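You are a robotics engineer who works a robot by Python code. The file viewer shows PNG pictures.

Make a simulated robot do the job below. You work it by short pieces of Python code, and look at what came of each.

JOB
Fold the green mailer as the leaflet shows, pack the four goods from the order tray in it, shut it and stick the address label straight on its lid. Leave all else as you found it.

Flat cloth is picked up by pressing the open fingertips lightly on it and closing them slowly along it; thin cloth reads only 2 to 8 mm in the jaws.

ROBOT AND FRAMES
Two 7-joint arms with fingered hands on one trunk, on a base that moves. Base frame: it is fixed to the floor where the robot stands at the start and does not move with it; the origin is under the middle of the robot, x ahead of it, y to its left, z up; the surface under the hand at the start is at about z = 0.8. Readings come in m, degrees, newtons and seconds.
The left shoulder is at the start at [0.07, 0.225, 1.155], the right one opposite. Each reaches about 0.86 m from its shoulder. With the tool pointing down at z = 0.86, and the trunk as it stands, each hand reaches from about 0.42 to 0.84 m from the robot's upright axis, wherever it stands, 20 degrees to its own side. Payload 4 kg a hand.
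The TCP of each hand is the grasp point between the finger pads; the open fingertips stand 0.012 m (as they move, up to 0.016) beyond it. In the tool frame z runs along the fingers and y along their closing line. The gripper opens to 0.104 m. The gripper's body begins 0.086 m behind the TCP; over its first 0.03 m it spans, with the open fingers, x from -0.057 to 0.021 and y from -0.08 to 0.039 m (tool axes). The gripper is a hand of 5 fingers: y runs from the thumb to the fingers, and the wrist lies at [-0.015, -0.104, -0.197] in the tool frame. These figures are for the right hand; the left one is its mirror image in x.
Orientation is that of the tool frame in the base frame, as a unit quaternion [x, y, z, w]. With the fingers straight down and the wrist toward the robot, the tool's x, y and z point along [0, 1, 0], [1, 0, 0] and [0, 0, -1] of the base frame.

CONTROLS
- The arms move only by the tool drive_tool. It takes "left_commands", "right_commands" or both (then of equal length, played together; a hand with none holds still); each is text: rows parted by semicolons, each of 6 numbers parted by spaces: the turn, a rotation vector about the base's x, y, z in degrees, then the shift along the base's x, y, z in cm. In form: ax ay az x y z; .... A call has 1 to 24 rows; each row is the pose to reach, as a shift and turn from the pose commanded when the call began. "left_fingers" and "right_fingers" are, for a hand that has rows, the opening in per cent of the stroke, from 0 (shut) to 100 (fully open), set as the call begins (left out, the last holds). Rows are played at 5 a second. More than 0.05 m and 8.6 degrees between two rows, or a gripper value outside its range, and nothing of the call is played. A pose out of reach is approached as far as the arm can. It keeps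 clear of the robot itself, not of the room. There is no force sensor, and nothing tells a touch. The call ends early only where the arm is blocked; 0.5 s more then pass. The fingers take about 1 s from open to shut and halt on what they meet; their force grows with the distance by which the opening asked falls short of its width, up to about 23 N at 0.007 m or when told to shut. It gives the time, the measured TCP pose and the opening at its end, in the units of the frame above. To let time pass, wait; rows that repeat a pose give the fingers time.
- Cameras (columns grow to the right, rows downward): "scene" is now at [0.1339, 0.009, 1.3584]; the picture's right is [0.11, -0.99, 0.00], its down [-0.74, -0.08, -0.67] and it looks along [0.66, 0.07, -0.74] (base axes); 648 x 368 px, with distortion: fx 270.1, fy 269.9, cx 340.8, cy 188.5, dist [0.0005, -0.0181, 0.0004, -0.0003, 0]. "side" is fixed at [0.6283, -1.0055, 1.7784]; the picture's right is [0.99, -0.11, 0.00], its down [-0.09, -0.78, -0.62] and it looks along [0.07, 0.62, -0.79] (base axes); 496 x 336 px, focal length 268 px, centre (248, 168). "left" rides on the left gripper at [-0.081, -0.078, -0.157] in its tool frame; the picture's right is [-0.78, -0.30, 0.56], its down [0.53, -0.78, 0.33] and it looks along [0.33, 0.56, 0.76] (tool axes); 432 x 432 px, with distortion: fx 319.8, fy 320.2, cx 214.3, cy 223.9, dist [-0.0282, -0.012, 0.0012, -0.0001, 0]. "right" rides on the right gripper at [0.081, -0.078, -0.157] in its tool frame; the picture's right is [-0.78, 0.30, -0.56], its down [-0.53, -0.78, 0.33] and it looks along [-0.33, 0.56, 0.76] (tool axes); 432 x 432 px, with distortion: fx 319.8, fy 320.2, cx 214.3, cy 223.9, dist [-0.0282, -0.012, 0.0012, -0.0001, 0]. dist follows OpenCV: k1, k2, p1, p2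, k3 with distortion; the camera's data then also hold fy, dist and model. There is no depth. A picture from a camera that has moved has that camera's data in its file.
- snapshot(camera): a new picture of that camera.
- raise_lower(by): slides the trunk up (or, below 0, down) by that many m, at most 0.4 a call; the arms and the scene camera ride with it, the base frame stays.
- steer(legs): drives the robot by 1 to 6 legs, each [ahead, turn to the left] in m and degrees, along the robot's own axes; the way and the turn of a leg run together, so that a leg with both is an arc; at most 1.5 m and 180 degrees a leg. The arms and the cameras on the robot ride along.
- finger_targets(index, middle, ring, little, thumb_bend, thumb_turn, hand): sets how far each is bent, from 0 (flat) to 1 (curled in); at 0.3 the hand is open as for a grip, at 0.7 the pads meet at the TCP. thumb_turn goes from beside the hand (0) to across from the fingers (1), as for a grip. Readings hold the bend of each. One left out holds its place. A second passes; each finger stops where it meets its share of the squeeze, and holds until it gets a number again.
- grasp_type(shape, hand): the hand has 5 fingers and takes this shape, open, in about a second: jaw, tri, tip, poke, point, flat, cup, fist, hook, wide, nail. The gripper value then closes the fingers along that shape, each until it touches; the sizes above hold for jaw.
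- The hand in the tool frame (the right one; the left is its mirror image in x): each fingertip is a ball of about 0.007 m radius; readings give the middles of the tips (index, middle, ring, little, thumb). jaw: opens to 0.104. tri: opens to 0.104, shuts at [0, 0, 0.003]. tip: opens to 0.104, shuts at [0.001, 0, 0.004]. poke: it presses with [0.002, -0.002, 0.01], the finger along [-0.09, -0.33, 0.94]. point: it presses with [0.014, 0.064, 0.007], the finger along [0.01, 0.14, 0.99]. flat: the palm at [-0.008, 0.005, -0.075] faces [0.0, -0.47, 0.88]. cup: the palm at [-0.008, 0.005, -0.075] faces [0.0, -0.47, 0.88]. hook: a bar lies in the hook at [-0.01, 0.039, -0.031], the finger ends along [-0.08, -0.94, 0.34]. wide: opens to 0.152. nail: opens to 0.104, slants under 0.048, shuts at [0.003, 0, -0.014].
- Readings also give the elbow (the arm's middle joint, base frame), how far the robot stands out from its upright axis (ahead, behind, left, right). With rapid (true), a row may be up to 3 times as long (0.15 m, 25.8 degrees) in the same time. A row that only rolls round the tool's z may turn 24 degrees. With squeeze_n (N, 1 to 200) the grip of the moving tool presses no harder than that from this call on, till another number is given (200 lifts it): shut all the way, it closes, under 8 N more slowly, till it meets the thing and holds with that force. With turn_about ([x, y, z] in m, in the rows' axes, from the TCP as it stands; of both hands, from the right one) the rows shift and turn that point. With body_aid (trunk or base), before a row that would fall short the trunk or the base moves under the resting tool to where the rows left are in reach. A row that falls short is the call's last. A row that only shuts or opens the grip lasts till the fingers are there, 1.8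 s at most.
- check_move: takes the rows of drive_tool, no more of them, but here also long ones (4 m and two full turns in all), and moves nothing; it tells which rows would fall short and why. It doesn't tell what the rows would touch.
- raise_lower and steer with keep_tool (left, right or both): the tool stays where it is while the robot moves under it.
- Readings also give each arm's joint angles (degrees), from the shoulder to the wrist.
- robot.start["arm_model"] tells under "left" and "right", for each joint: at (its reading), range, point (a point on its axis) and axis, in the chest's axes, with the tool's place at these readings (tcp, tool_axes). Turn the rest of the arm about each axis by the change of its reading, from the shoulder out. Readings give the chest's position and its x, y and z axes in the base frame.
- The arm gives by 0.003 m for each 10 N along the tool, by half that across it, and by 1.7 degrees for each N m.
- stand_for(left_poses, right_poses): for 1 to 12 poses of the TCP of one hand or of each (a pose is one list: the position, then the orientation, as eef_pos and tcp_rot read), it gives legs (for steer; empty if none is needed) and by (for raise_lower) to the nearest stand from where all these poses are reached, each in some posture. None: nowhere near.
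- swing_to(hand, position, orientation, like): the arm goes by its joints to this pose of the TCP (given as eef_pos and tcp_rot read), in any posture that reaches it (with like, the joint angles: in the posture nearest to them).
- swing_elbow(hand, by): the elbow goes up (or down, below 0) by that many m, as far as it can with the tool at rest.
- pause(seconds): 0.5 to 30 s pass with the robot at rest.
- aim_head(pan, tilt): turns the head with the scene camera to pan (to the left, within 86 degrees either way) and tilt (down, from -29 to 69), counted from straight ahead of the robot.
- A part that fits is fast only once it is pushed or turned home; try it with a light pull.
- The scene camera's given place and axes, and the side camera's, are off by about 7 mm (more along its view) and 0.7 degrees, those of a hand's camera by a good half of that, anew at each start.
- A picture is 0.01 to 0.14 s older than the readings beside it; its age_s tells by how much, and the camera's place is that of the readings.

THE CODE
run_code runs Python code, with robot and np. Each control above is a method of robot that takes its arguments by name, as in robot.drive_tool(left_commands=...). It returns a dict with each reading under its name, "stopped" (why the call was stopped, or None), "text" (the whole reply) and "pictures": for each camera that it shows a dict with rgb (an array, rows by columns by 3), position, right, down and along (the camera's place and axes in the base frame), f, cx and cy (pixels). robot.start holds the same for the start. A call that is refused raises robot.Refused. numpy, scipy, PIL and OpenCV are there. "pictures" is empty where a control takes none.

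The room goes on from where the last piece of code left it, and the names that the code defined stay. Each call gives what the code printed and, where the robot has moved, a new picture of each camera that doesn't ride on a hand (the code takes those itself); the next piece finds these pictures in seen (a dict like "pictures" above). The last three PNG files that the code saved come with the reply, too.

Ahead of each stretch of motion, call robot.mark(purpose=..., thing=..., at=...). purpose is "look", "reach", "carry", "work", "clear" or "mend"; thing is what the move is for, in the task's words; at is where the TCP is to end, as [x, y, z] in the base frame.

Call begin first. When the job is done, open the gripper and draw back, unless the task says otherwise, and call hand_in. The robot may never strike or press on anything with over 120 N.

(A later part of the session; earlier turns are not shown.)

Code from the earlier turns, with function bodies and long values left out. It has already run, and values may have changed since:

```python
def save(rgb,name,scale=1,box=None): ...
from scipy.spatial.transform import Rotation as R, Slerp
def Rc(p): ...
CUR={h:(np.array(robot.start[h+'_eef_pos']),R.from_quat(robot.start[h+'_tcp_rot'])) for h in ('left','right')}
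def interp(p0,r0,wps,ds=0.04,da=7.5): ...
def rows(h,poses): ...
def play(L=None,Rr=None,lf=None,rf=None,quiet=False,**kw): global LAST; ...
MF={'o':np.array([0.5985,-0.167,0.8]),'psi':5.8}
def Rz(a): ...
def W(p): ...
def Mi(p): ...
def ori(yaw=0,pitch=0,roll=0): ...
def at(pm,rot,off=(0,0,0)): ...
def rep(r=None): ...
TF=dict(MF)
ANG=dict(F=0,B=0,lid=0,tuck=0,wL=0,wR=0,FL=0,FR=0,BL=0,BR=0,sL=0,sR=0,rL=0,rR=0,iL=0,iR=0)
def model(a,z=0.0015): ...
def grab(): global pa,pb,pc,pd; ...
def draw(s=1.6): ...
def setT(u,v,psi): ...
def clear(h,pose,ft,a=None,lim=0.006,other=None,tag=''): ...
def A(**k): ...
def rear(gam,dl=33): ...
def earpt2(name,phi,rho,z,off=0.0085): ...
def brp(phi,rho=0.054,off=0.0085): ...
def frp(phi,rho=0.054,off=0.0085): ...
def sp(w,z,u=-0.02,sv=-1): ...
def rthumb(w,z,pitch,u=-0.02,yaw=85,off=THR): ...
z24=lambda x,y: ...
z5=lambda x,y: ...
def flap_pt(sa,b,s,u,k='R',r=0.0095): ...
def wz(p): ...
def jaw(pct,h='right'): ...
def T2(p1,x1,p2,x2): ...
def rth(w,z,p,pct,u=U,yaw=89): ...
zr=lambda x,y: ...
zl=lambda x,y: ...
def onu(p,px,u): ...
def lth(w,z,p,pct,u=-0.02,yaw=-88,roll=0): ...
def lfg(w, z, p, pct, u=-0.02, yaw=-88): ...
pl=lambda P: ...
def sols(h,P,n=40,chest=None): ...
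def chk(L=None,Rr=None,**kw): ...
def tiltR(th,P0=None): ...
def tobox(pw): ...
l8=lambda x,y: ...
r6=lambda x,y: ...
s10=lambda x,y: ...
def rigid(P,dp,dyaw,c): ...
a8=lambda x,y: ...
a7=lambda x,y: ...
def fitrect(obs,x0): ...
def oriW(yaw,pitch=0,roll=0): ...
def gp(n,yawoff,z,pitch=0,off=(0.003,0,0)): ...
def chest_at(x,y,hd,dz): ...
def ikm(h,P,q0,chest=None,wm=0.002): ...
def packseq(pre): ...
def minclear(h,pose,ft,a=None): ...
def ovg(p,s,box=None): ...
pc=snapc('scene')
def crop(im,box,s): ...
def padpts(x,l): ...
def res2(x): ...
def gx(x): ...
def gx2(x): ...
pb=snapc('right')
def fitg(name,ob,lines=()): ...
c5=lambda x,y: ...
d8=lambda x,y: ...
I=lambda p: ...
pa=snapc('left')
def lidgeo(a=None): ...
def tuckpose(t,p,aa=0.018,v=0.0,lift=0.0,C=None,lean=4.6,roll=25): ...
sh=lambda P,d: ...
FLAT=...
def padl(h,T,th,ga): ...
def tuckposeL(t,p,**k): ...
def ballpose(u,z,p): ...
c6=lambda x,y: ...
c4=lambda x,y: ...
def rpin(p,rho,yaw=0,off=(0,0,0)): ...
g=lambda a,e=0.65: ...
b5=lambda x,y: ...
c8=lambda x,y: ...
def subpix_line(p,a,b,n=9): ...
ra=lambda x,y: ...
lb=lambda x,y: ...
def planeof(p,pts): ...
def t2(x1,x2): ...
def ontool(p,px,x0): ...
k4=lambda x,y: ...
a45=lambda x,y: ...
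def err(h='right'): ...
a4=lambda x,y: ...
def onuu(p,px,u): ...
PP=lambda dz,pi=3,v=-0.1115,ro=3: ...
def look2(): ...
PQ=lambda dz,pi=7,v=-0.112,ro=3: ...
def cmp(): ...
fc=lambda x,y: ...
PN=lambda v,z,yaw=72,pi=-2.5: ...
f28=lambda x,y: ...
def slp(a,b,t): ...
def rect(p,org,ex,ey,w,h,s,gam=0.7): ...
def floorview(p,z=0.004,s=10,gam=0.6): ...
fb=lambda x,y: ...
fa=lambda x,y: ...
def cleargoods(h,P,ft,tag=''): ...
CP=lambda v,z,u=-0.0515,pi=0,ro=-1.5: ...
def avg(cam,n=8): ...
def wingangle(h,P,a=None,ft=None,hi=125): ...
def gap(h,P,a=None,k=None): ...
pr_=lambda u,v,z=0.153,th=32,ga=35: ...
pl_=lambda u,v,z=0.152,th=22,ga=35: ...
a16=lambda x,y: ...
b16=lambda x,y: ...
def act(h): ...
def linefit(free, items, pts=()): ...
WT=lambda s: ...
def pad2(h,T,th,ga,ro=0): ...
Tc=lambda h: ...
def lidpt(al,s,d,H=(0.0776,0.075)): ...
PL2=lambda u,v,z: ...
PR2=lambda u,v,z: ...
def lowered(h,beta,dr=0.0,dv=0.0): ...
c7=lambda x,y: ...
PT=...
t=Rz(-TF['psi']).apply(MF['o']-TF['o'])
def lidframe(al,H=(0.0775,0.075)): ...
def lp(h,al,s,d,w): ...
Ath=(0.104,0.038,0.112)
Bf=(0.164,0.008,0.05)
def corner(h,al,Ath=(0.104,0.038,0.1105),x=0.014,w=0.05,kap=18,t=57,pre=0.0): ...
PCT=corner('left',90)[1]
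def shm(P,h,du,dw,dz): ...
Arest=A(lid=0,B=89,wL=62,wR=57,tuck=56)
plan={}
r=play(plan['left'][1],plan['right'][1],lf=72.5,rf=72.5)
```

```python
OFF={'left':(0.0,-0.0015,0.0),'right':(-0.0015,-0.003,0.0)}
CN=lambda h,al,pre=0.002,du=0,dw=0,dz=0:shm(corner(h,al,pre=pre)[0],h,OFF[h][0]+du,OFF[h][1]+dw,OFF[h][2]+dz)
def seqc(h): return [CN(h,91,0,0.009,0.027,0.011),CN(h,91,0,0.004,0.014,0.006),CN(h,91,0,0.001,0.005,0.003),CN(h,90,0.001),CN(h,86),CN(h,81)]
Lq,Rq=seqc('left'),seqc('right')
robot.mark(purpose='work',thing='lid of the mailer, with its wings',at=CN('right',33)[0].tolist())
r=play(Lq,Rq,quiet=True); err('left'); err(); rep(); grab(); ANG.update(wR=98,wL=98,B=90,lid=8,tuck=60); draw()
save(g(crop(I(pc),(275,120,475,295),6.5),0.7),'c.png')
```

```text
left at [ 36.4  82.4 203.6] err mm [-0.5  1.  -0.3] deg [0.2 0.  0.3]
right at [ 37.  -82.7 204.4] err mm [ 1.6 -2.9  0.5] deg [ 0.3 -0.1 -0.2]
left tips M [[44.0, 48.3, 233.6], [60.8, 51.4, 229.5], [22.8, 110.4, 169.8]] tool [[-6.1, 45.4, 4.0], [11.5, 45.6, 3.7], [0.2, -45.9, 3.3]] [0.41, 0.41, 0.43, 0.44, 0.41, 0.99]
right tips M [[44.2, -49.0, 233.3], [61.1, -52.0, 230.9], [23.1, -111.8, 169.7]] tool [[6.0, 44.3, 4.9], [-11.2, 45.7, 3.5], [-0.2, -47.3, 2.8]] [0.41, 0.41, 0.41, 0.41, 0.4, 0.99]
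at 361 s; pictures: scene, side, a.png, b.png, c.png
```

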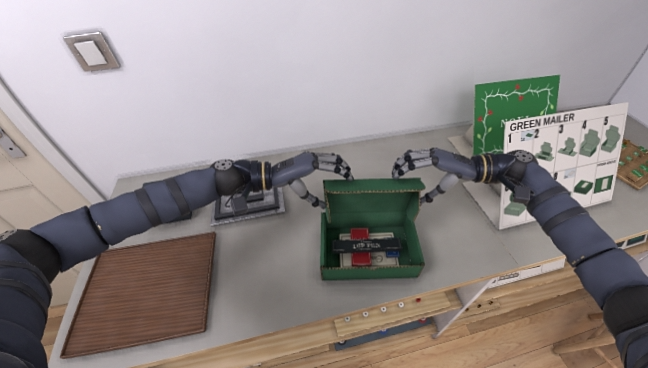

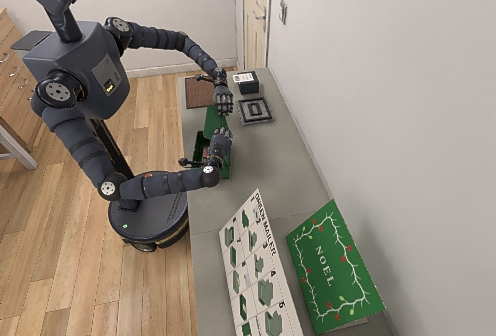

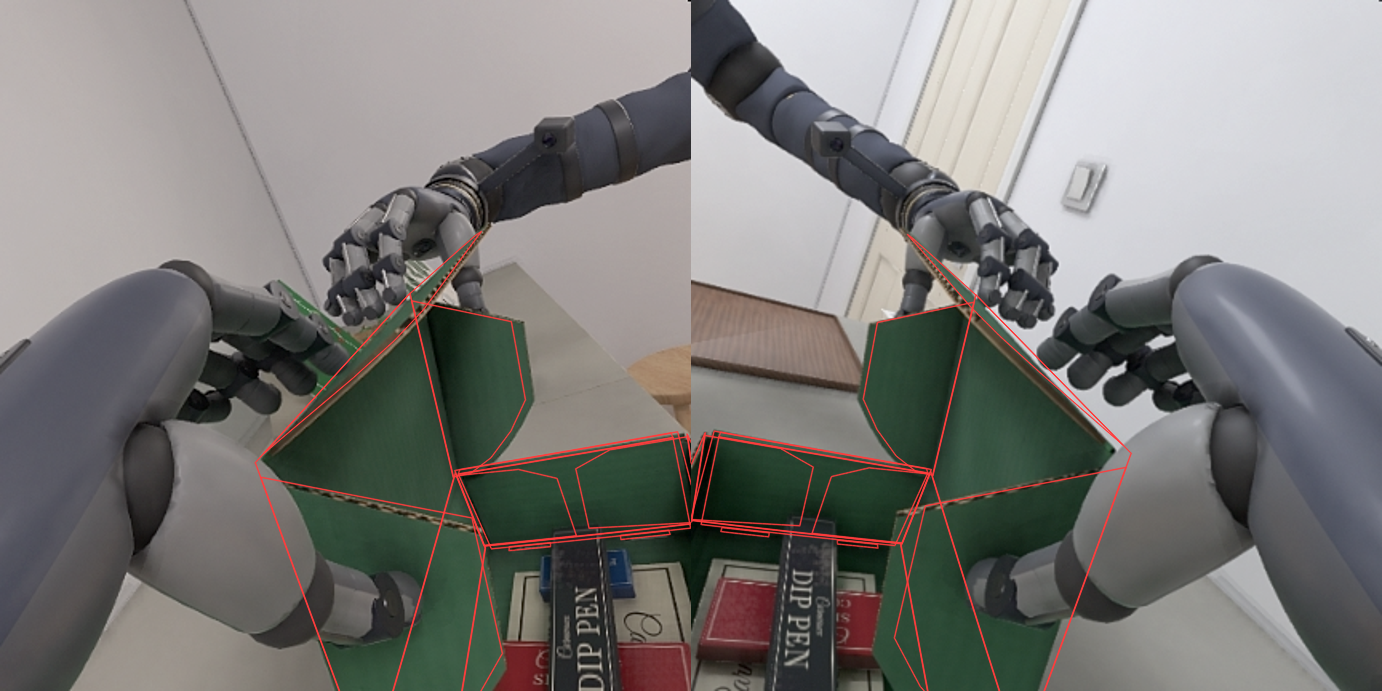

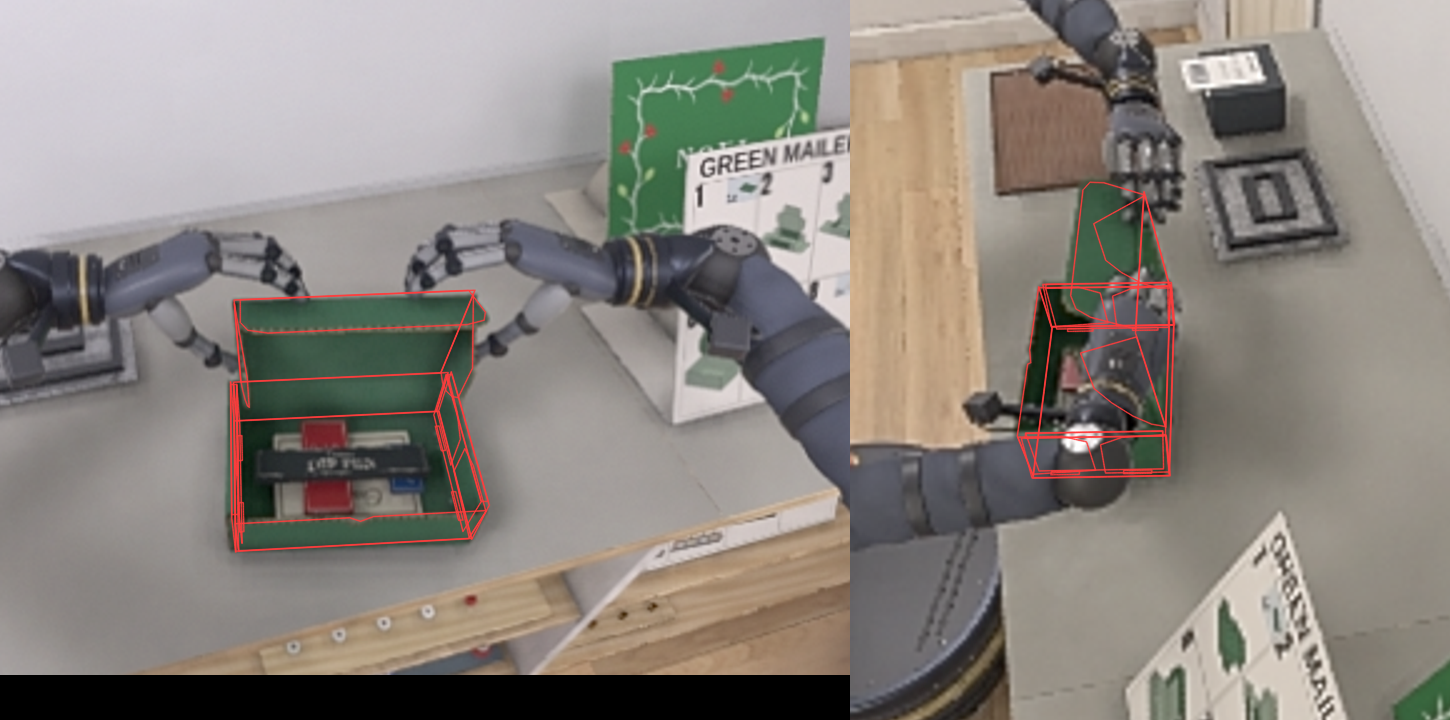

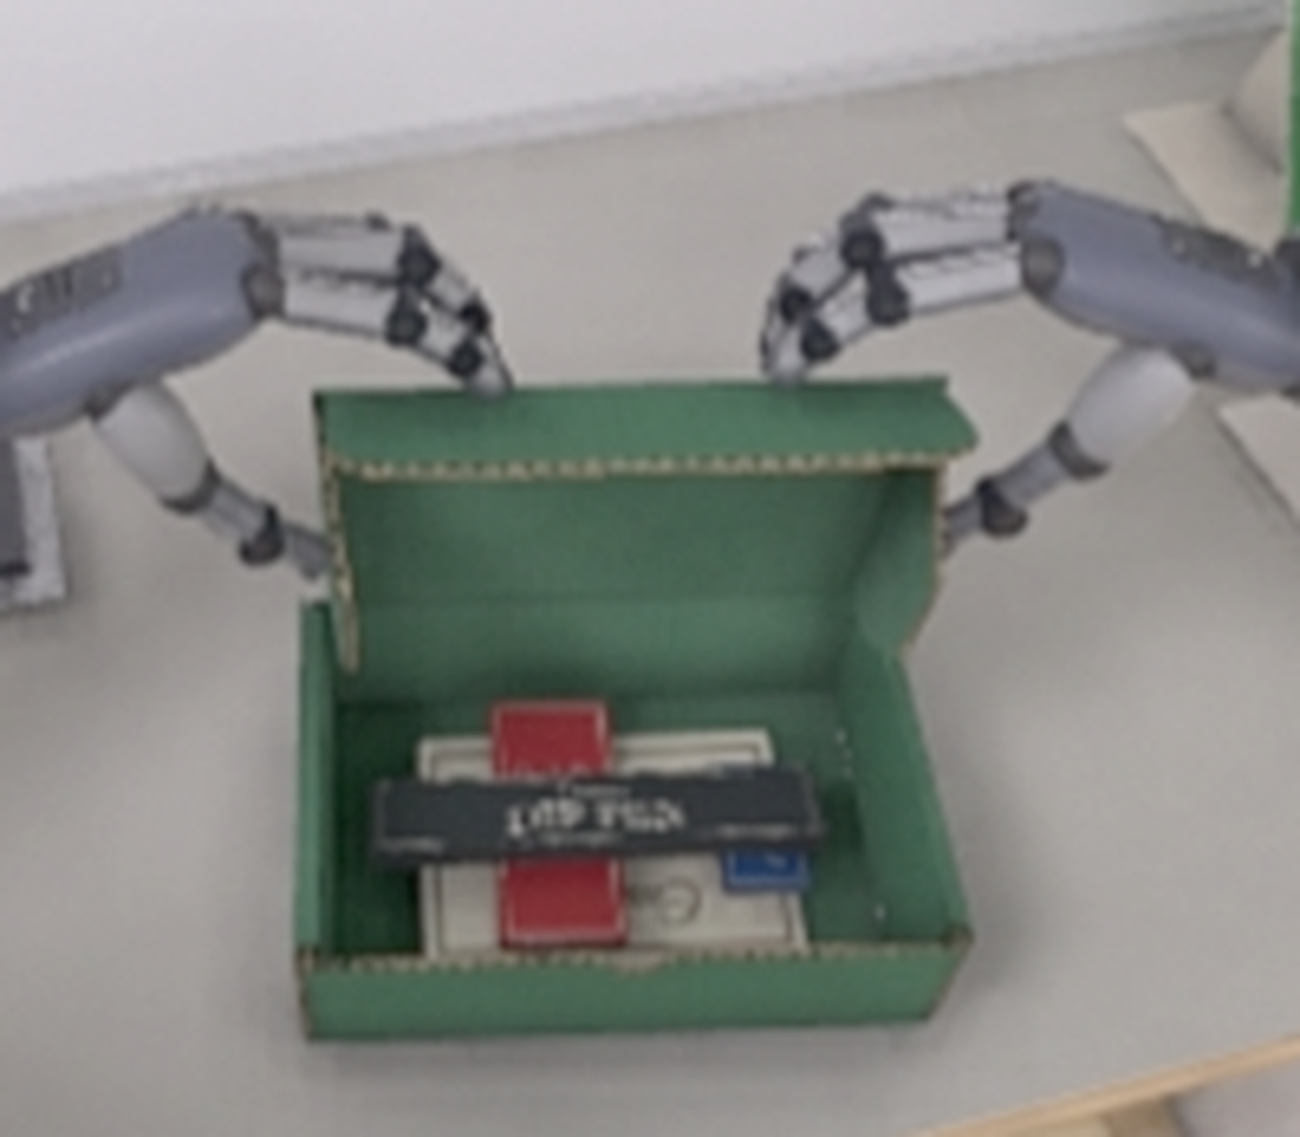

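```python
als=(76,69,62,55)
r=play([CN('left',a_) for a_ in als],[CN('right',a_) for a_ in als],quiet=True); err('left'); err(); rep(); grab(); ANG.update(wR=99,wL=99,B=90,lid=35,tuck=58); draw()
save(g(crop(I(pc),(275,140,475,305),6.5),0.7),'c.png')
```

```text
left at [-15.2  81.6 174.7] err mm [0.3 0.2 1.7] deg [-0.   0.   0.2]
right at [-16.6 -81.5 173.7] err mm [ 0.4 -1.6  0.7] deg [-0.   0.1  0.1]
left tips M [[-21.7, 47.6, 205.0], [-4.7, 53.0, 205.8], [-13.0, 109.2, 138.5]] tool [[-6.1, 45.4, 4.0], [11.4, 41.9, 3.9], [-0.2, -45.5, 3.3]] [0.41, 0.43, 0.46, 0.47, 0.42, 0.99]
right tips M [[-23.0, -47.3, 204.9], [-6.6, -50.5, 207.9], [-14.0, -108.9, 138.0]] tool [[5.8, 46.2, 3.6], [-11.2, 45.7, 3.5], [-0.1, -45.0, 3.2]] [0.4, 0.41, 0.41, 0.41, 0.41, 0.99]
at 363 s; pictures: scene, side, a.png, b.png, c.png
```

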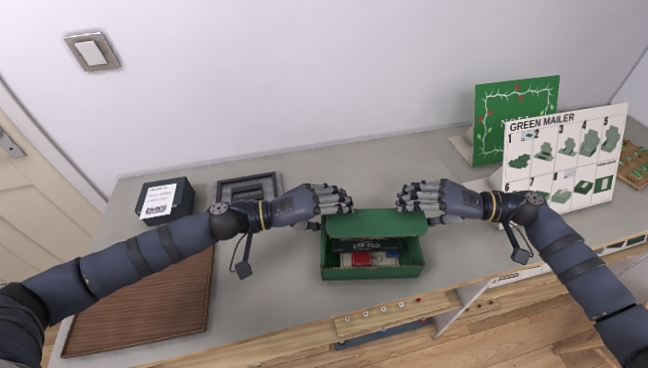

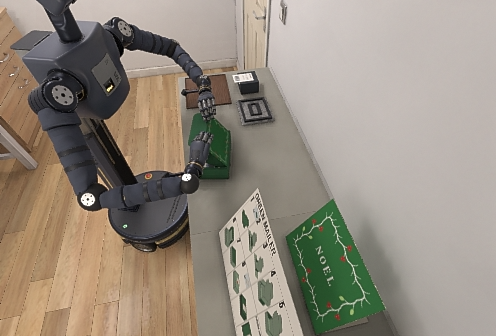

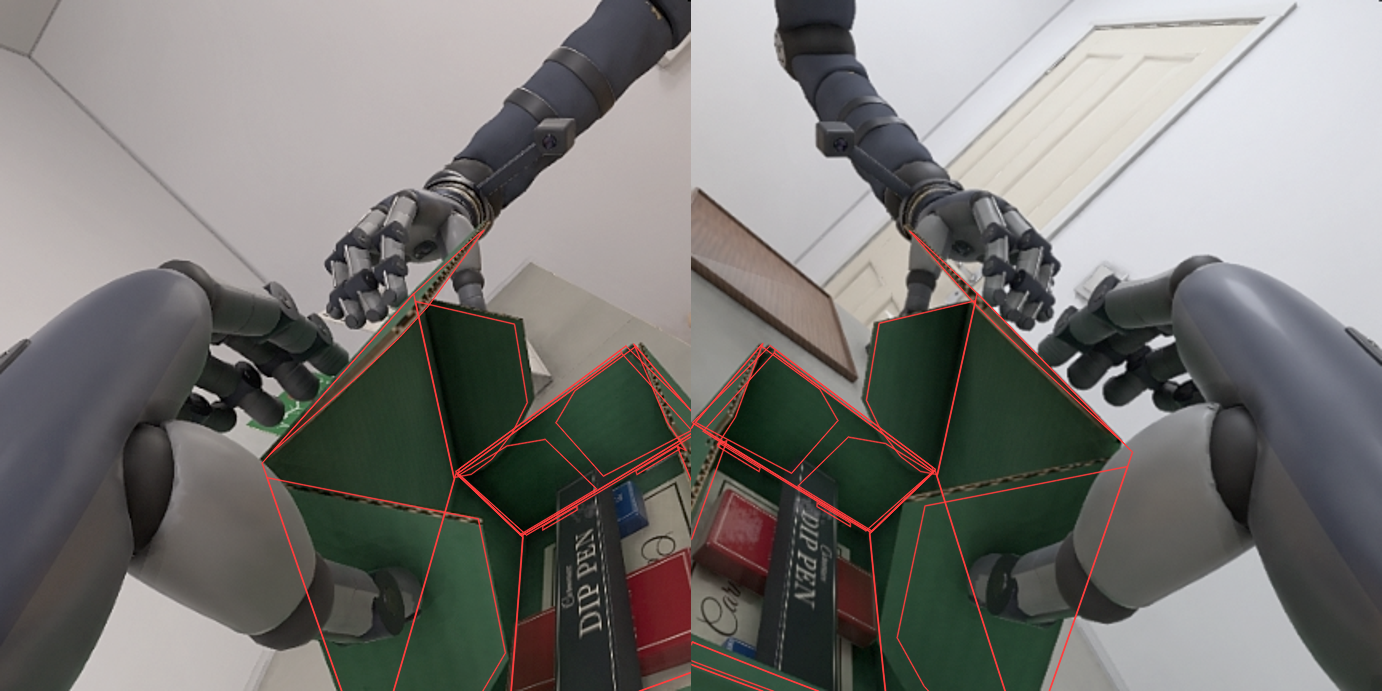

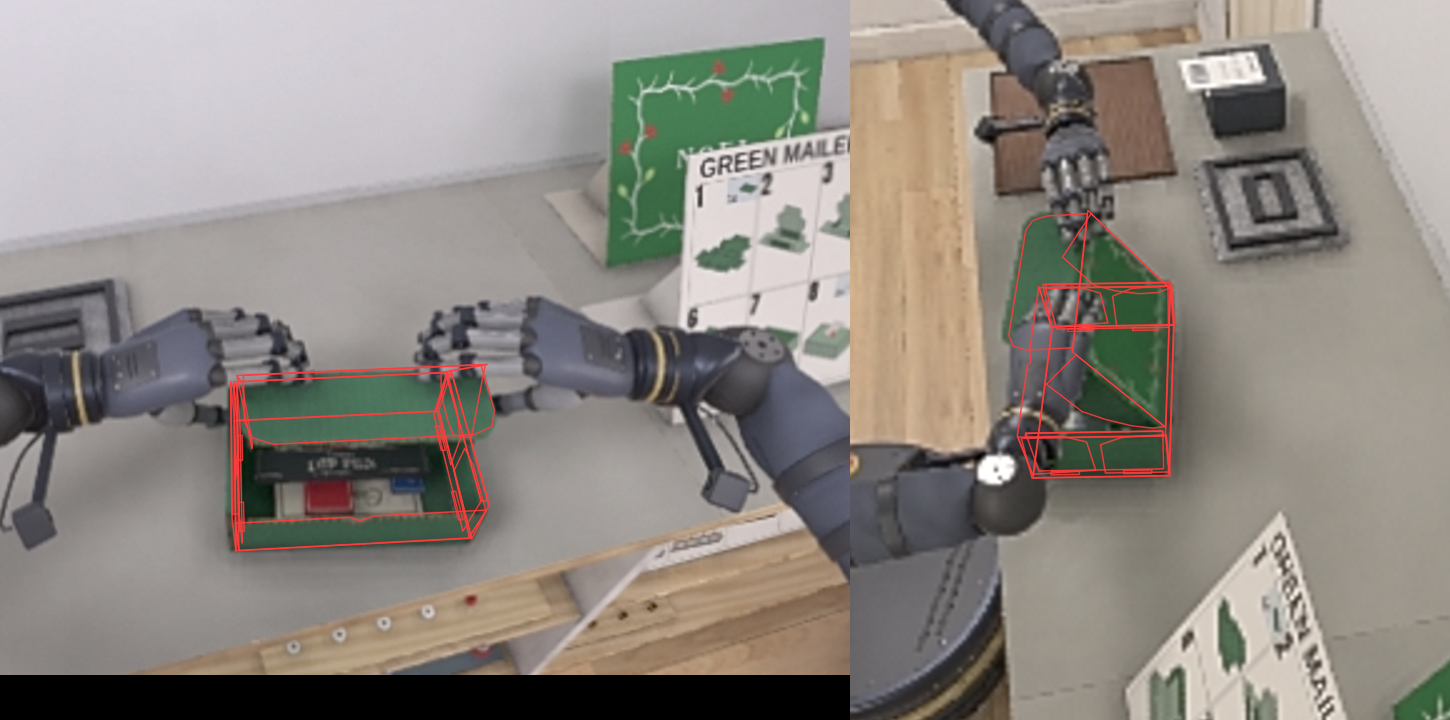

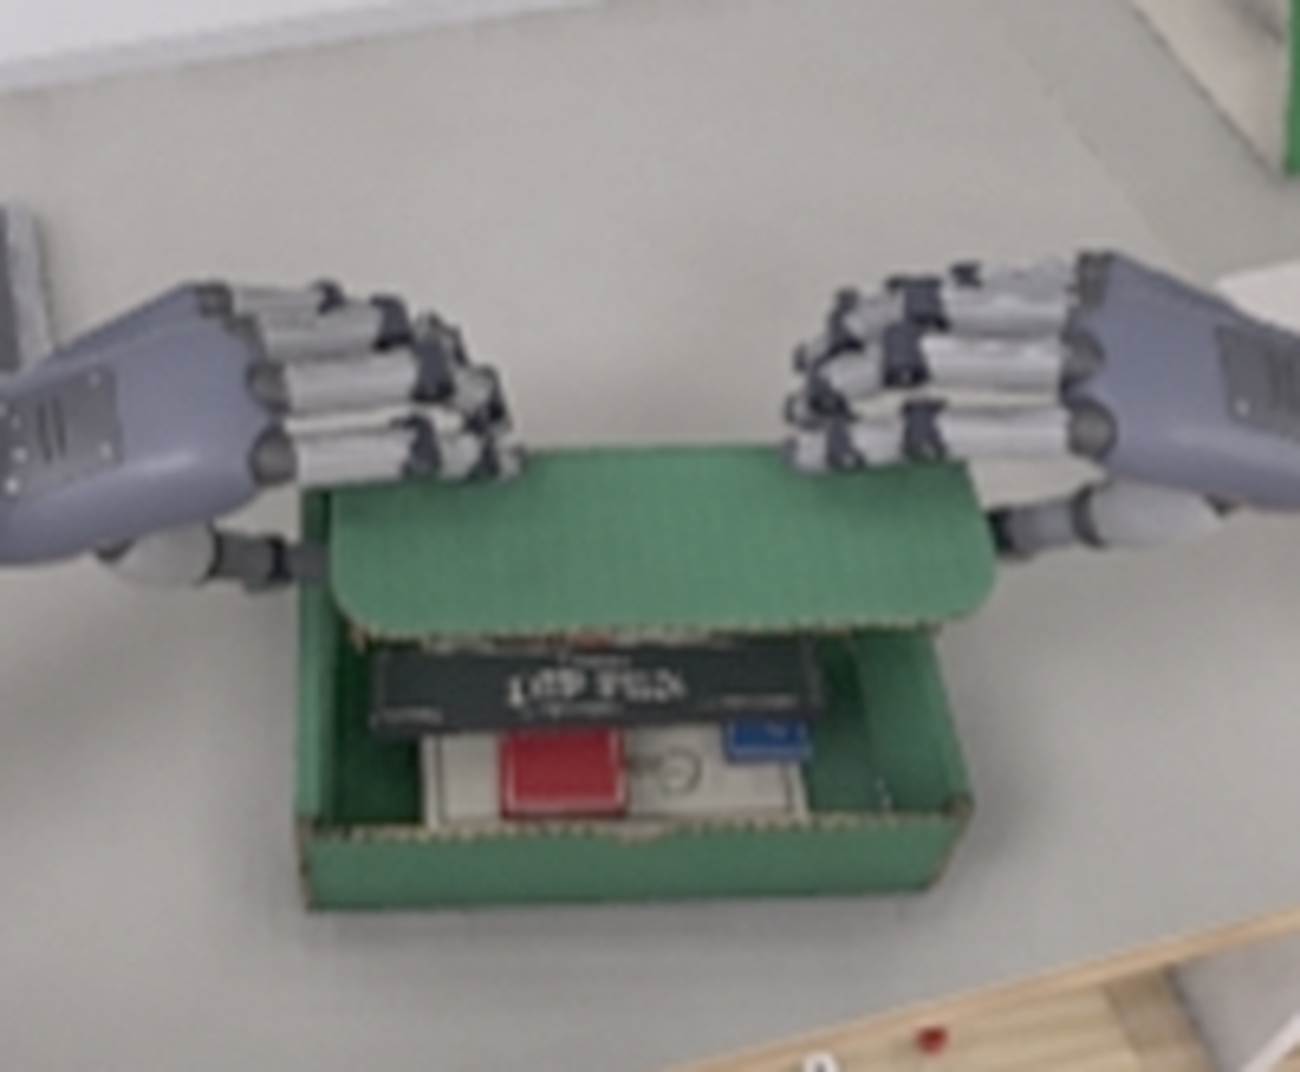

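```python
als=(48,41,35,29)
for h in ('left','right'): clear(h,CN(h,29),jaw(72.5,h),A(lid=61,B=90,wL=101,wR=101),lim=0.012,tag=h)
Lq,Rq=[CN('left',a_) for a_ in als],[CN('right',a_) for a_ in als]; rr=chk(Lq,Rq)
if 'every row' in rr['text']:
    r=play(Lq,Rq); err('left'); err(); rep(); grab(); ANG.update(lid=61); draw()
    save(g(crop(I(pc),(275,160,475,305),6.5),0.7),'c.png')
```

```text
left lid/idxT 6; lid/mid 9; lid/midT 1; tuck/idx 4; tuck/idxT -2; tuck/mid 9; tuck/midT 1; wL/th 8; wL/thT -0; FL/thT 11; sL/th 12; sL/thT 10; rL/th 12; rL/thT 7; iL/thT 7
right lid/idxT 8; lid/mid 10; lid/midT 1; tuck/idx 5; tuck/idxT -2; tuck/mid 10; tuck/midT 1; wR/th 7; wR/thT -2; FR/thT 11; sR/th 12; sR/thT 11; rR/th 12; rR/thT 8; iR/thT 8
every row is in reach
t 364.2 stopped None
  left [ 0.5105 -0.0716  0.923 ] err mm [-0.9  0.7  0.7] deg [-0.1  0.  -0.3] w 0.0742 q [7.4, 43.9, -40.6, 107.3, -36.6, 30.3, 36.1]
  right [ 0.4957 -0.2333  0.9233] err mm [ 0.1 -0.5  1. ] deg [0.4 0.1 0.1] w 0.074 q [13.8, 37.0, -25.1, 86.5, 132.9, -71.0, -132.0]
left at [-50.  82. 123.] err mm [-0.9  0.7  0.7] deg [-0.1  0.  -0.3]
right at [-50.4 -80.3 123.3] err mm [ 0.1 -0.5  1. ] deg [0.4 0.2 0.1]
left tips M [[-69.3, 48.2, 147.4], [-54.9, 52.7, 155.8], [-32.1, 110.3, 90.4]] tool [[-6.1, 45.4, 4.0], [11.0, 42.7, 4.1], [-0.9, -46.6, 3.1]] [0.41, 0.42, 0.46, 0.47, 0.42, 0.99]
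right tips M [[-70.0, -47.6, 147.6], [-56.4, -49.7, 158.6], [-30.6, -109.1, 90.6]] tool [[6.4, 44.7, 3.2], [-11.2, 45.7, 3.5], [-1.0, -47.7, 3.7]] [0.41, 0.41, 0.41, 0.41, 0.42, 0.99]
at 364 s; pictures: scene, side, a.png, b.png, c.png
```

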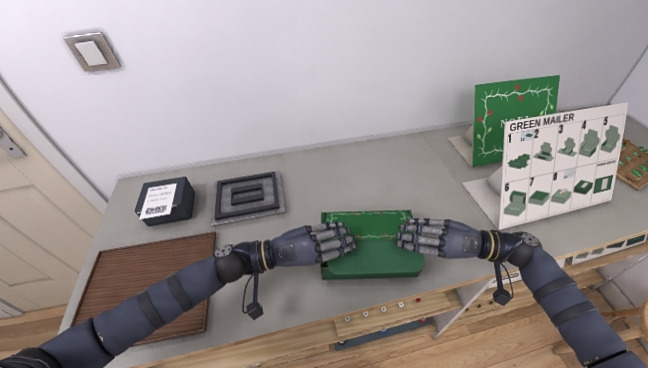

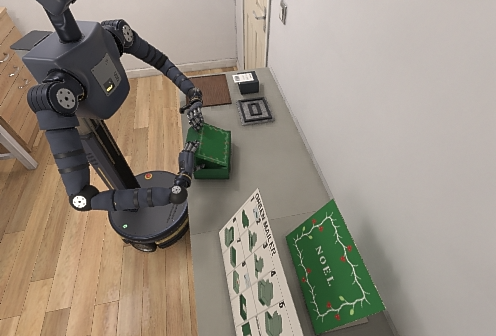

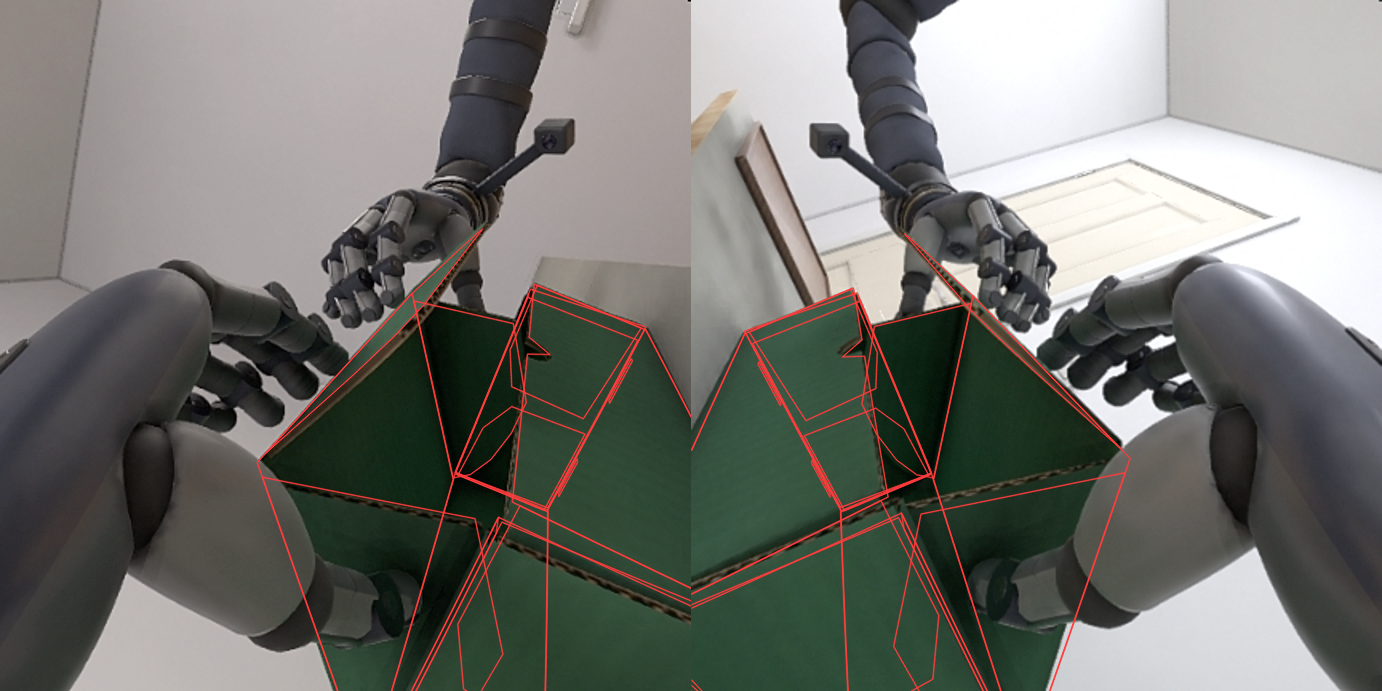

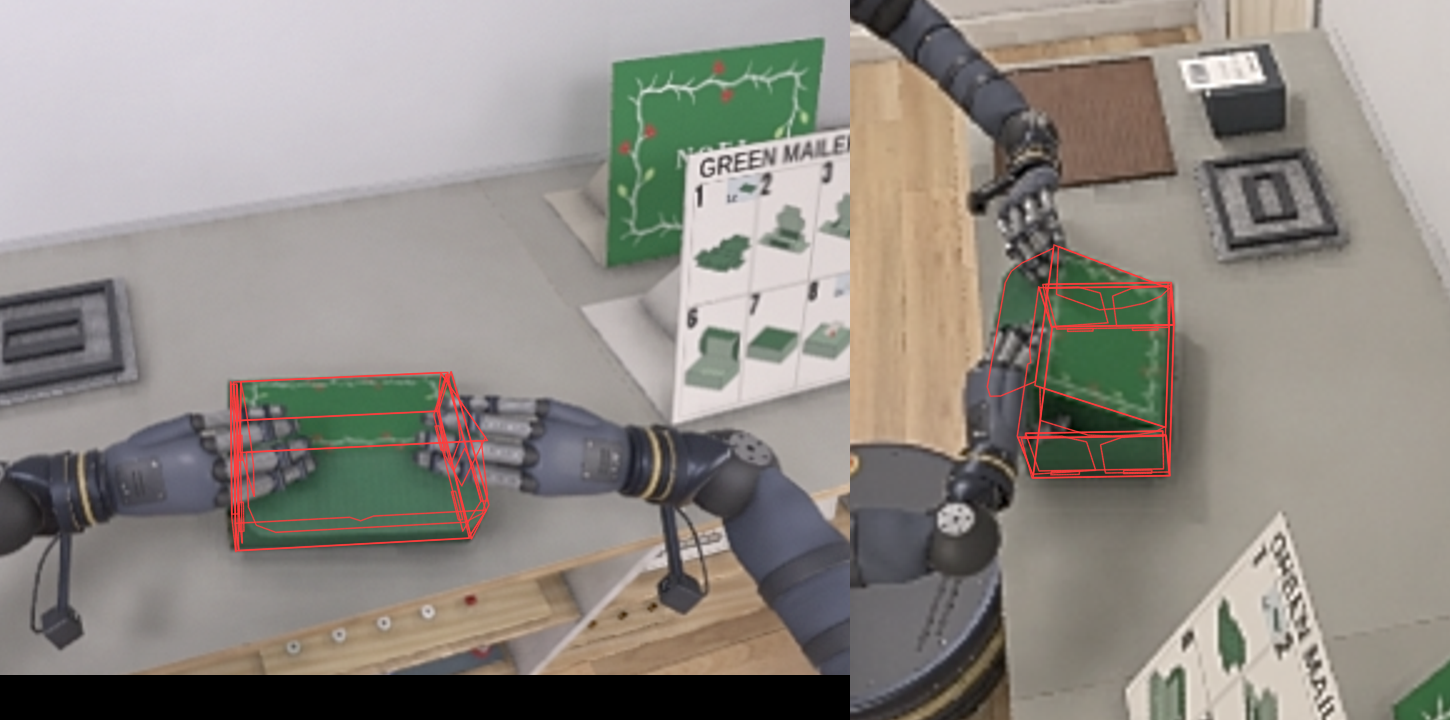

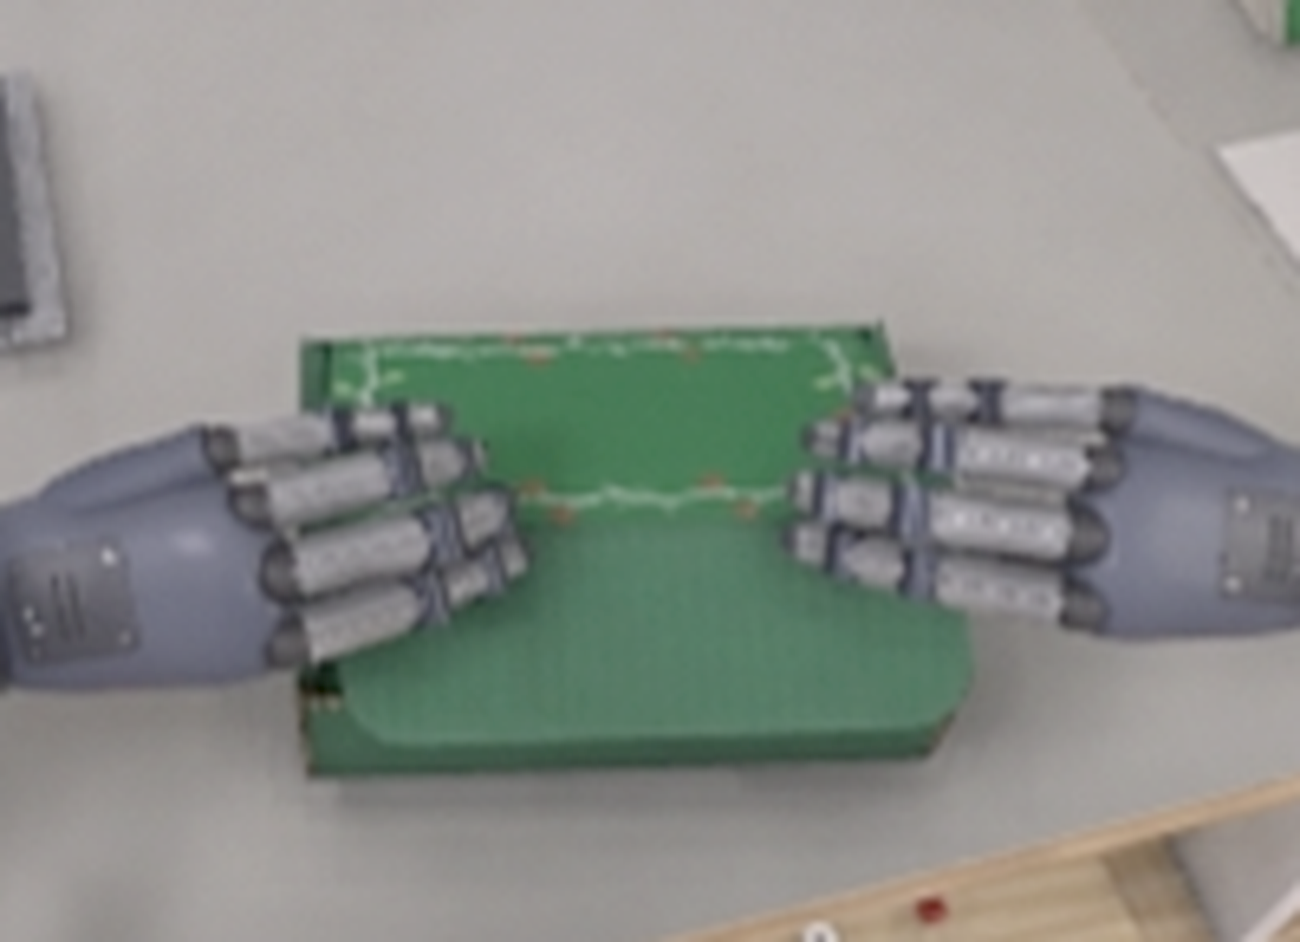

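```python
ANG.update(lid=62,tuck=57,wL=89,wR=89,B=90,F=86)
JR=jaw(72.5); JL=jaw(72.5,'left')
cL=CUR['left']; cR=CUR['right']
print(np.round(Mi(cL[0]+cL[1].apply(JL))*1000,1).tolist())
HOLD=shm(cL,'left',0.041,0.0075,-0.0065)
Lq=[shm(cL,'left',0.004,0.005,0.004),shm(cL,'left',0.016,0.009,0.007),shm(cL,'left',0.03,0.009,0.002),shm(cL,'left',0.039,0.008,-0.003),HOLD]
for i,P in enumerate(Lq): clear('left',P,JL,A(lid=62.7),lim=0.005,tag='L%d'%i)
def tk(al,t,x=0.042,v=-0.05,off=0.0,yaw=22.5,pi=10.6):
    tt=np.radians(t); s=0.149+x*np.cos(tt)+(0.0095+off)*np.sin(tt); d=x*np.sin(tt)-(0.0095+off)*np.cos(tt)
    p=lp('left',al,s,d,v); return at(p,ori(yaw,pi),JR[4])
PRE=tk(28,55,off=0.009); print('turn',np.degrees((PRE[1]*cR[1].inv()).magnitude()))
p1=shm(cR,'right',0.0,0.008,0.006); p2=shm(cR,'right',-0.003,0.018,0.022)
th=lambda p,rot:at(p,rot,JR[4])
way=[th((-0.06,-0.135,0.135),slp(cR[1],PRE[1],0.3)),th((-0.09,-0.10,0.152),slp(cR[1],PRE[1],0.65)),PRE]
Rq=[cR,cR,p1,p2]+interp(*p2,way,0.03,8.4); print(len(Rq))
for i,P in enumerate(Rq): clear('right',P,JR,lim=0.008,other=(Lq[min(i,4)],JL),tag='R%d'%i)
for al,t in ((27.5,57),(27.5,80),(27.5,103),(21,103)):
    P=tk(al,t,pi=10.6-(27.5-al)); clear('right',P,JR,A(lid=90-al,tuck=t),lim=0.006,other=(HOLD,JL),tag='T%d %d'%(al,t)); print('   ',np.round(Mi(P[0]+P[1].apply(JR[[0,1,4]]))*1000).tolist(),np.round(model(A(lid=90-al,tuck=t))['tuck'][3]*1000,1))
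rr=chk(Lq+[HOLD]*(len(Rq)-5+3),Rq+[tk(27.5,80),tk(27.5,103),tk(21,103,pi=4)])
```

```text
[[-68.0, 48.9, 146.1], [-54.6, 50.7, 156.4], [-43.8, 55.7, 168.9], [-40.1, 71.8, 184.7], [-31.6, 109.5, 91.7]]
L0 lid/idxT 2; tuck/idxT 2; wL/thT -3
L1 lid/idxT 2; tuck/idxT 2; wL/thT 1
L2 lid/idx 5; lid/idxT 4; wL/thT 1
L3 lid/idx 4; lid/idxT 3; wL/thT 0; sL/thT 4; rL/thT 4
L4 lid/idx 2; lid/idxT 1; wL/thT -0; sL/thT 1; rL/thT 1; iL/thT 2
turn 87.62539530721818
16
R0 lid/idxT 6; lid/midT 3; tuck/idx 7; tuck/idxT -0; tuck/midT 3; wR/th -1; wR/thT -9; rR/thT 8; iR/thT 8
R1 lid/idxT 6; lid/midT 3; tuck/idx 7; tuck/idxT -0; tuck/midT 3; wR/th -1; wR/thT -9; rR/thT 8; iR/thT 8
R2 tuck/idxT 5; wR/th 8; wR/thT -2
R3 
R4 
R5 
R6 
R7 
R8 
R9 
R10 tuck/thT 8
R11 
R12 
R13 
R14 
R15 
T27 57 tuck/thT -0
    [[-17.0, -11.0, 147.0], [-10.0, -26.0, 146.0], [-96.0, -50.0, 131.0]] [-113.5  -80.   110.8]
T27 80 lid/idxT 2; lid/midT 5; tuck/thT -0
    [[-9.0, -11.0, 132.0], [-2.0, -26.0, 131.0], [-88.0, -50.0, 116.0]] [-96.  -80.   90.6]
T27 103 lid/idxT -1; lid/midT 1; tuck/th 5; tuck/thT -0
    [[4.0, -11.0, 121.0], [12.0, -26.0, 120.0], [-74.0, -50.0, 106.0]] [-71.9 -80.   78.9]
T21 103 F/thT 5; lid/idx -9; lid/idxT 1; lid/mid -6; lid/midT -1; lid/ring -0; lid/ringT -7; tuck/th 2; tuck/thT -0
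    [[3.0, -10.0, 93.0], [10.0, -26.0, 93.0], [-77.0, -50.0, 88.0]] [-71.4 -80.   62. ]
every row is in reach
at 364 s; pictures: scene, side
```

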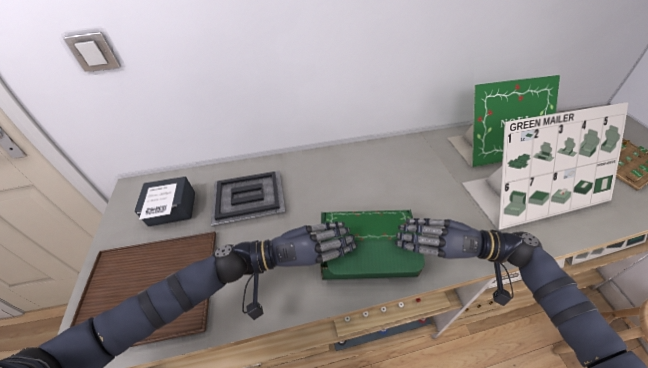

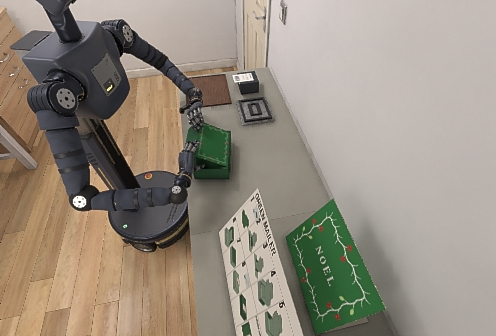

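```python
HOLD=shm(cL,'left',0.049,0.0075,-0.010)
Lq=[shm(cL,'left',0.002,0.005,0.003),shm(cL,'left',0.013,0.010,0.007),shm(cL,'left',0.029,0.010,0.003),shm(cL,'left',0.043,0.009,-0.004),HOLD]
q0=shm(cR,'right',0,0.005,0); q1=shm(cR,'right',0,0.011,0); q2=shm(cR,'right',0,0.016,0.001); p2=shm(cR,'right',-0.004,0.021,0.02)
Rq=[q0,q1,q2,p2]+interp(*p2,way,0.03,8.4); print(len(Rq))
robot.mark(purpose='reach',thing='tuck flap of the lid',at=PRE[0].tolist())
r=play(Lq,Rq); err('left'); err(); rep(); grab(); draw()
save(g(crop(I(pa),(150,100,432,400),4),0.6),'c.png')
```

```text
16
t 368.5 stopped None
  left [ 0.5619 -0.0712  0.9166] err mm [ 1.1 -2.   4.3] deg [-0.2 -0.4 -0.2] w 0.0761 q [14.2, 41.0, -40.9, 97.5, -35.7, 36.0, 37.1]
  right [ 0.4915 -0.1878  0.9522] err mm [ 0.6 -2.2 -0.7] deg [-0.  -0.3 -0. ] w 0.074 q [12.5, 20.6, -28.6, 131.1, 20.0, -81.7, 11.7]
left at [  1.2  87.  116.6] err mm [ 1.2 -1.9  4.3] deg [-0.2 -0.4 -0.2]
right at [-58.6 -35.4 152.2] err mm [ 0.8 -2.2 -0.7] deg [ 0.  -0.3 -0. ]
left tips M [[-18.5, 53.7, 140.3], [-4.9, 56.4, 150.5], [19.9, 114.6, 86.6]] tool [[-6.6, 44.7, 3.7], [10.7, 44.6, 4.0], [1.1, -44.8, 2.8]] [0.41, 0.41, 0.41, 0.41, 0.37, 1.0]
right tips M [[-19.4, -12.8, 156.6], [-12.3, -28.3, 157.4], [-99.0, -52.5, 141.2]] tool [[5.9, 44.9, 4.2], [-11.2, 45.7, 3.5], [-0.4, -45.1, 2.5]] [0.41, 0.41, 0.41, 0.41, 0.42, 0.99]
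at 368 s; pictures: scene, side, a.png, b.png, c.png
```

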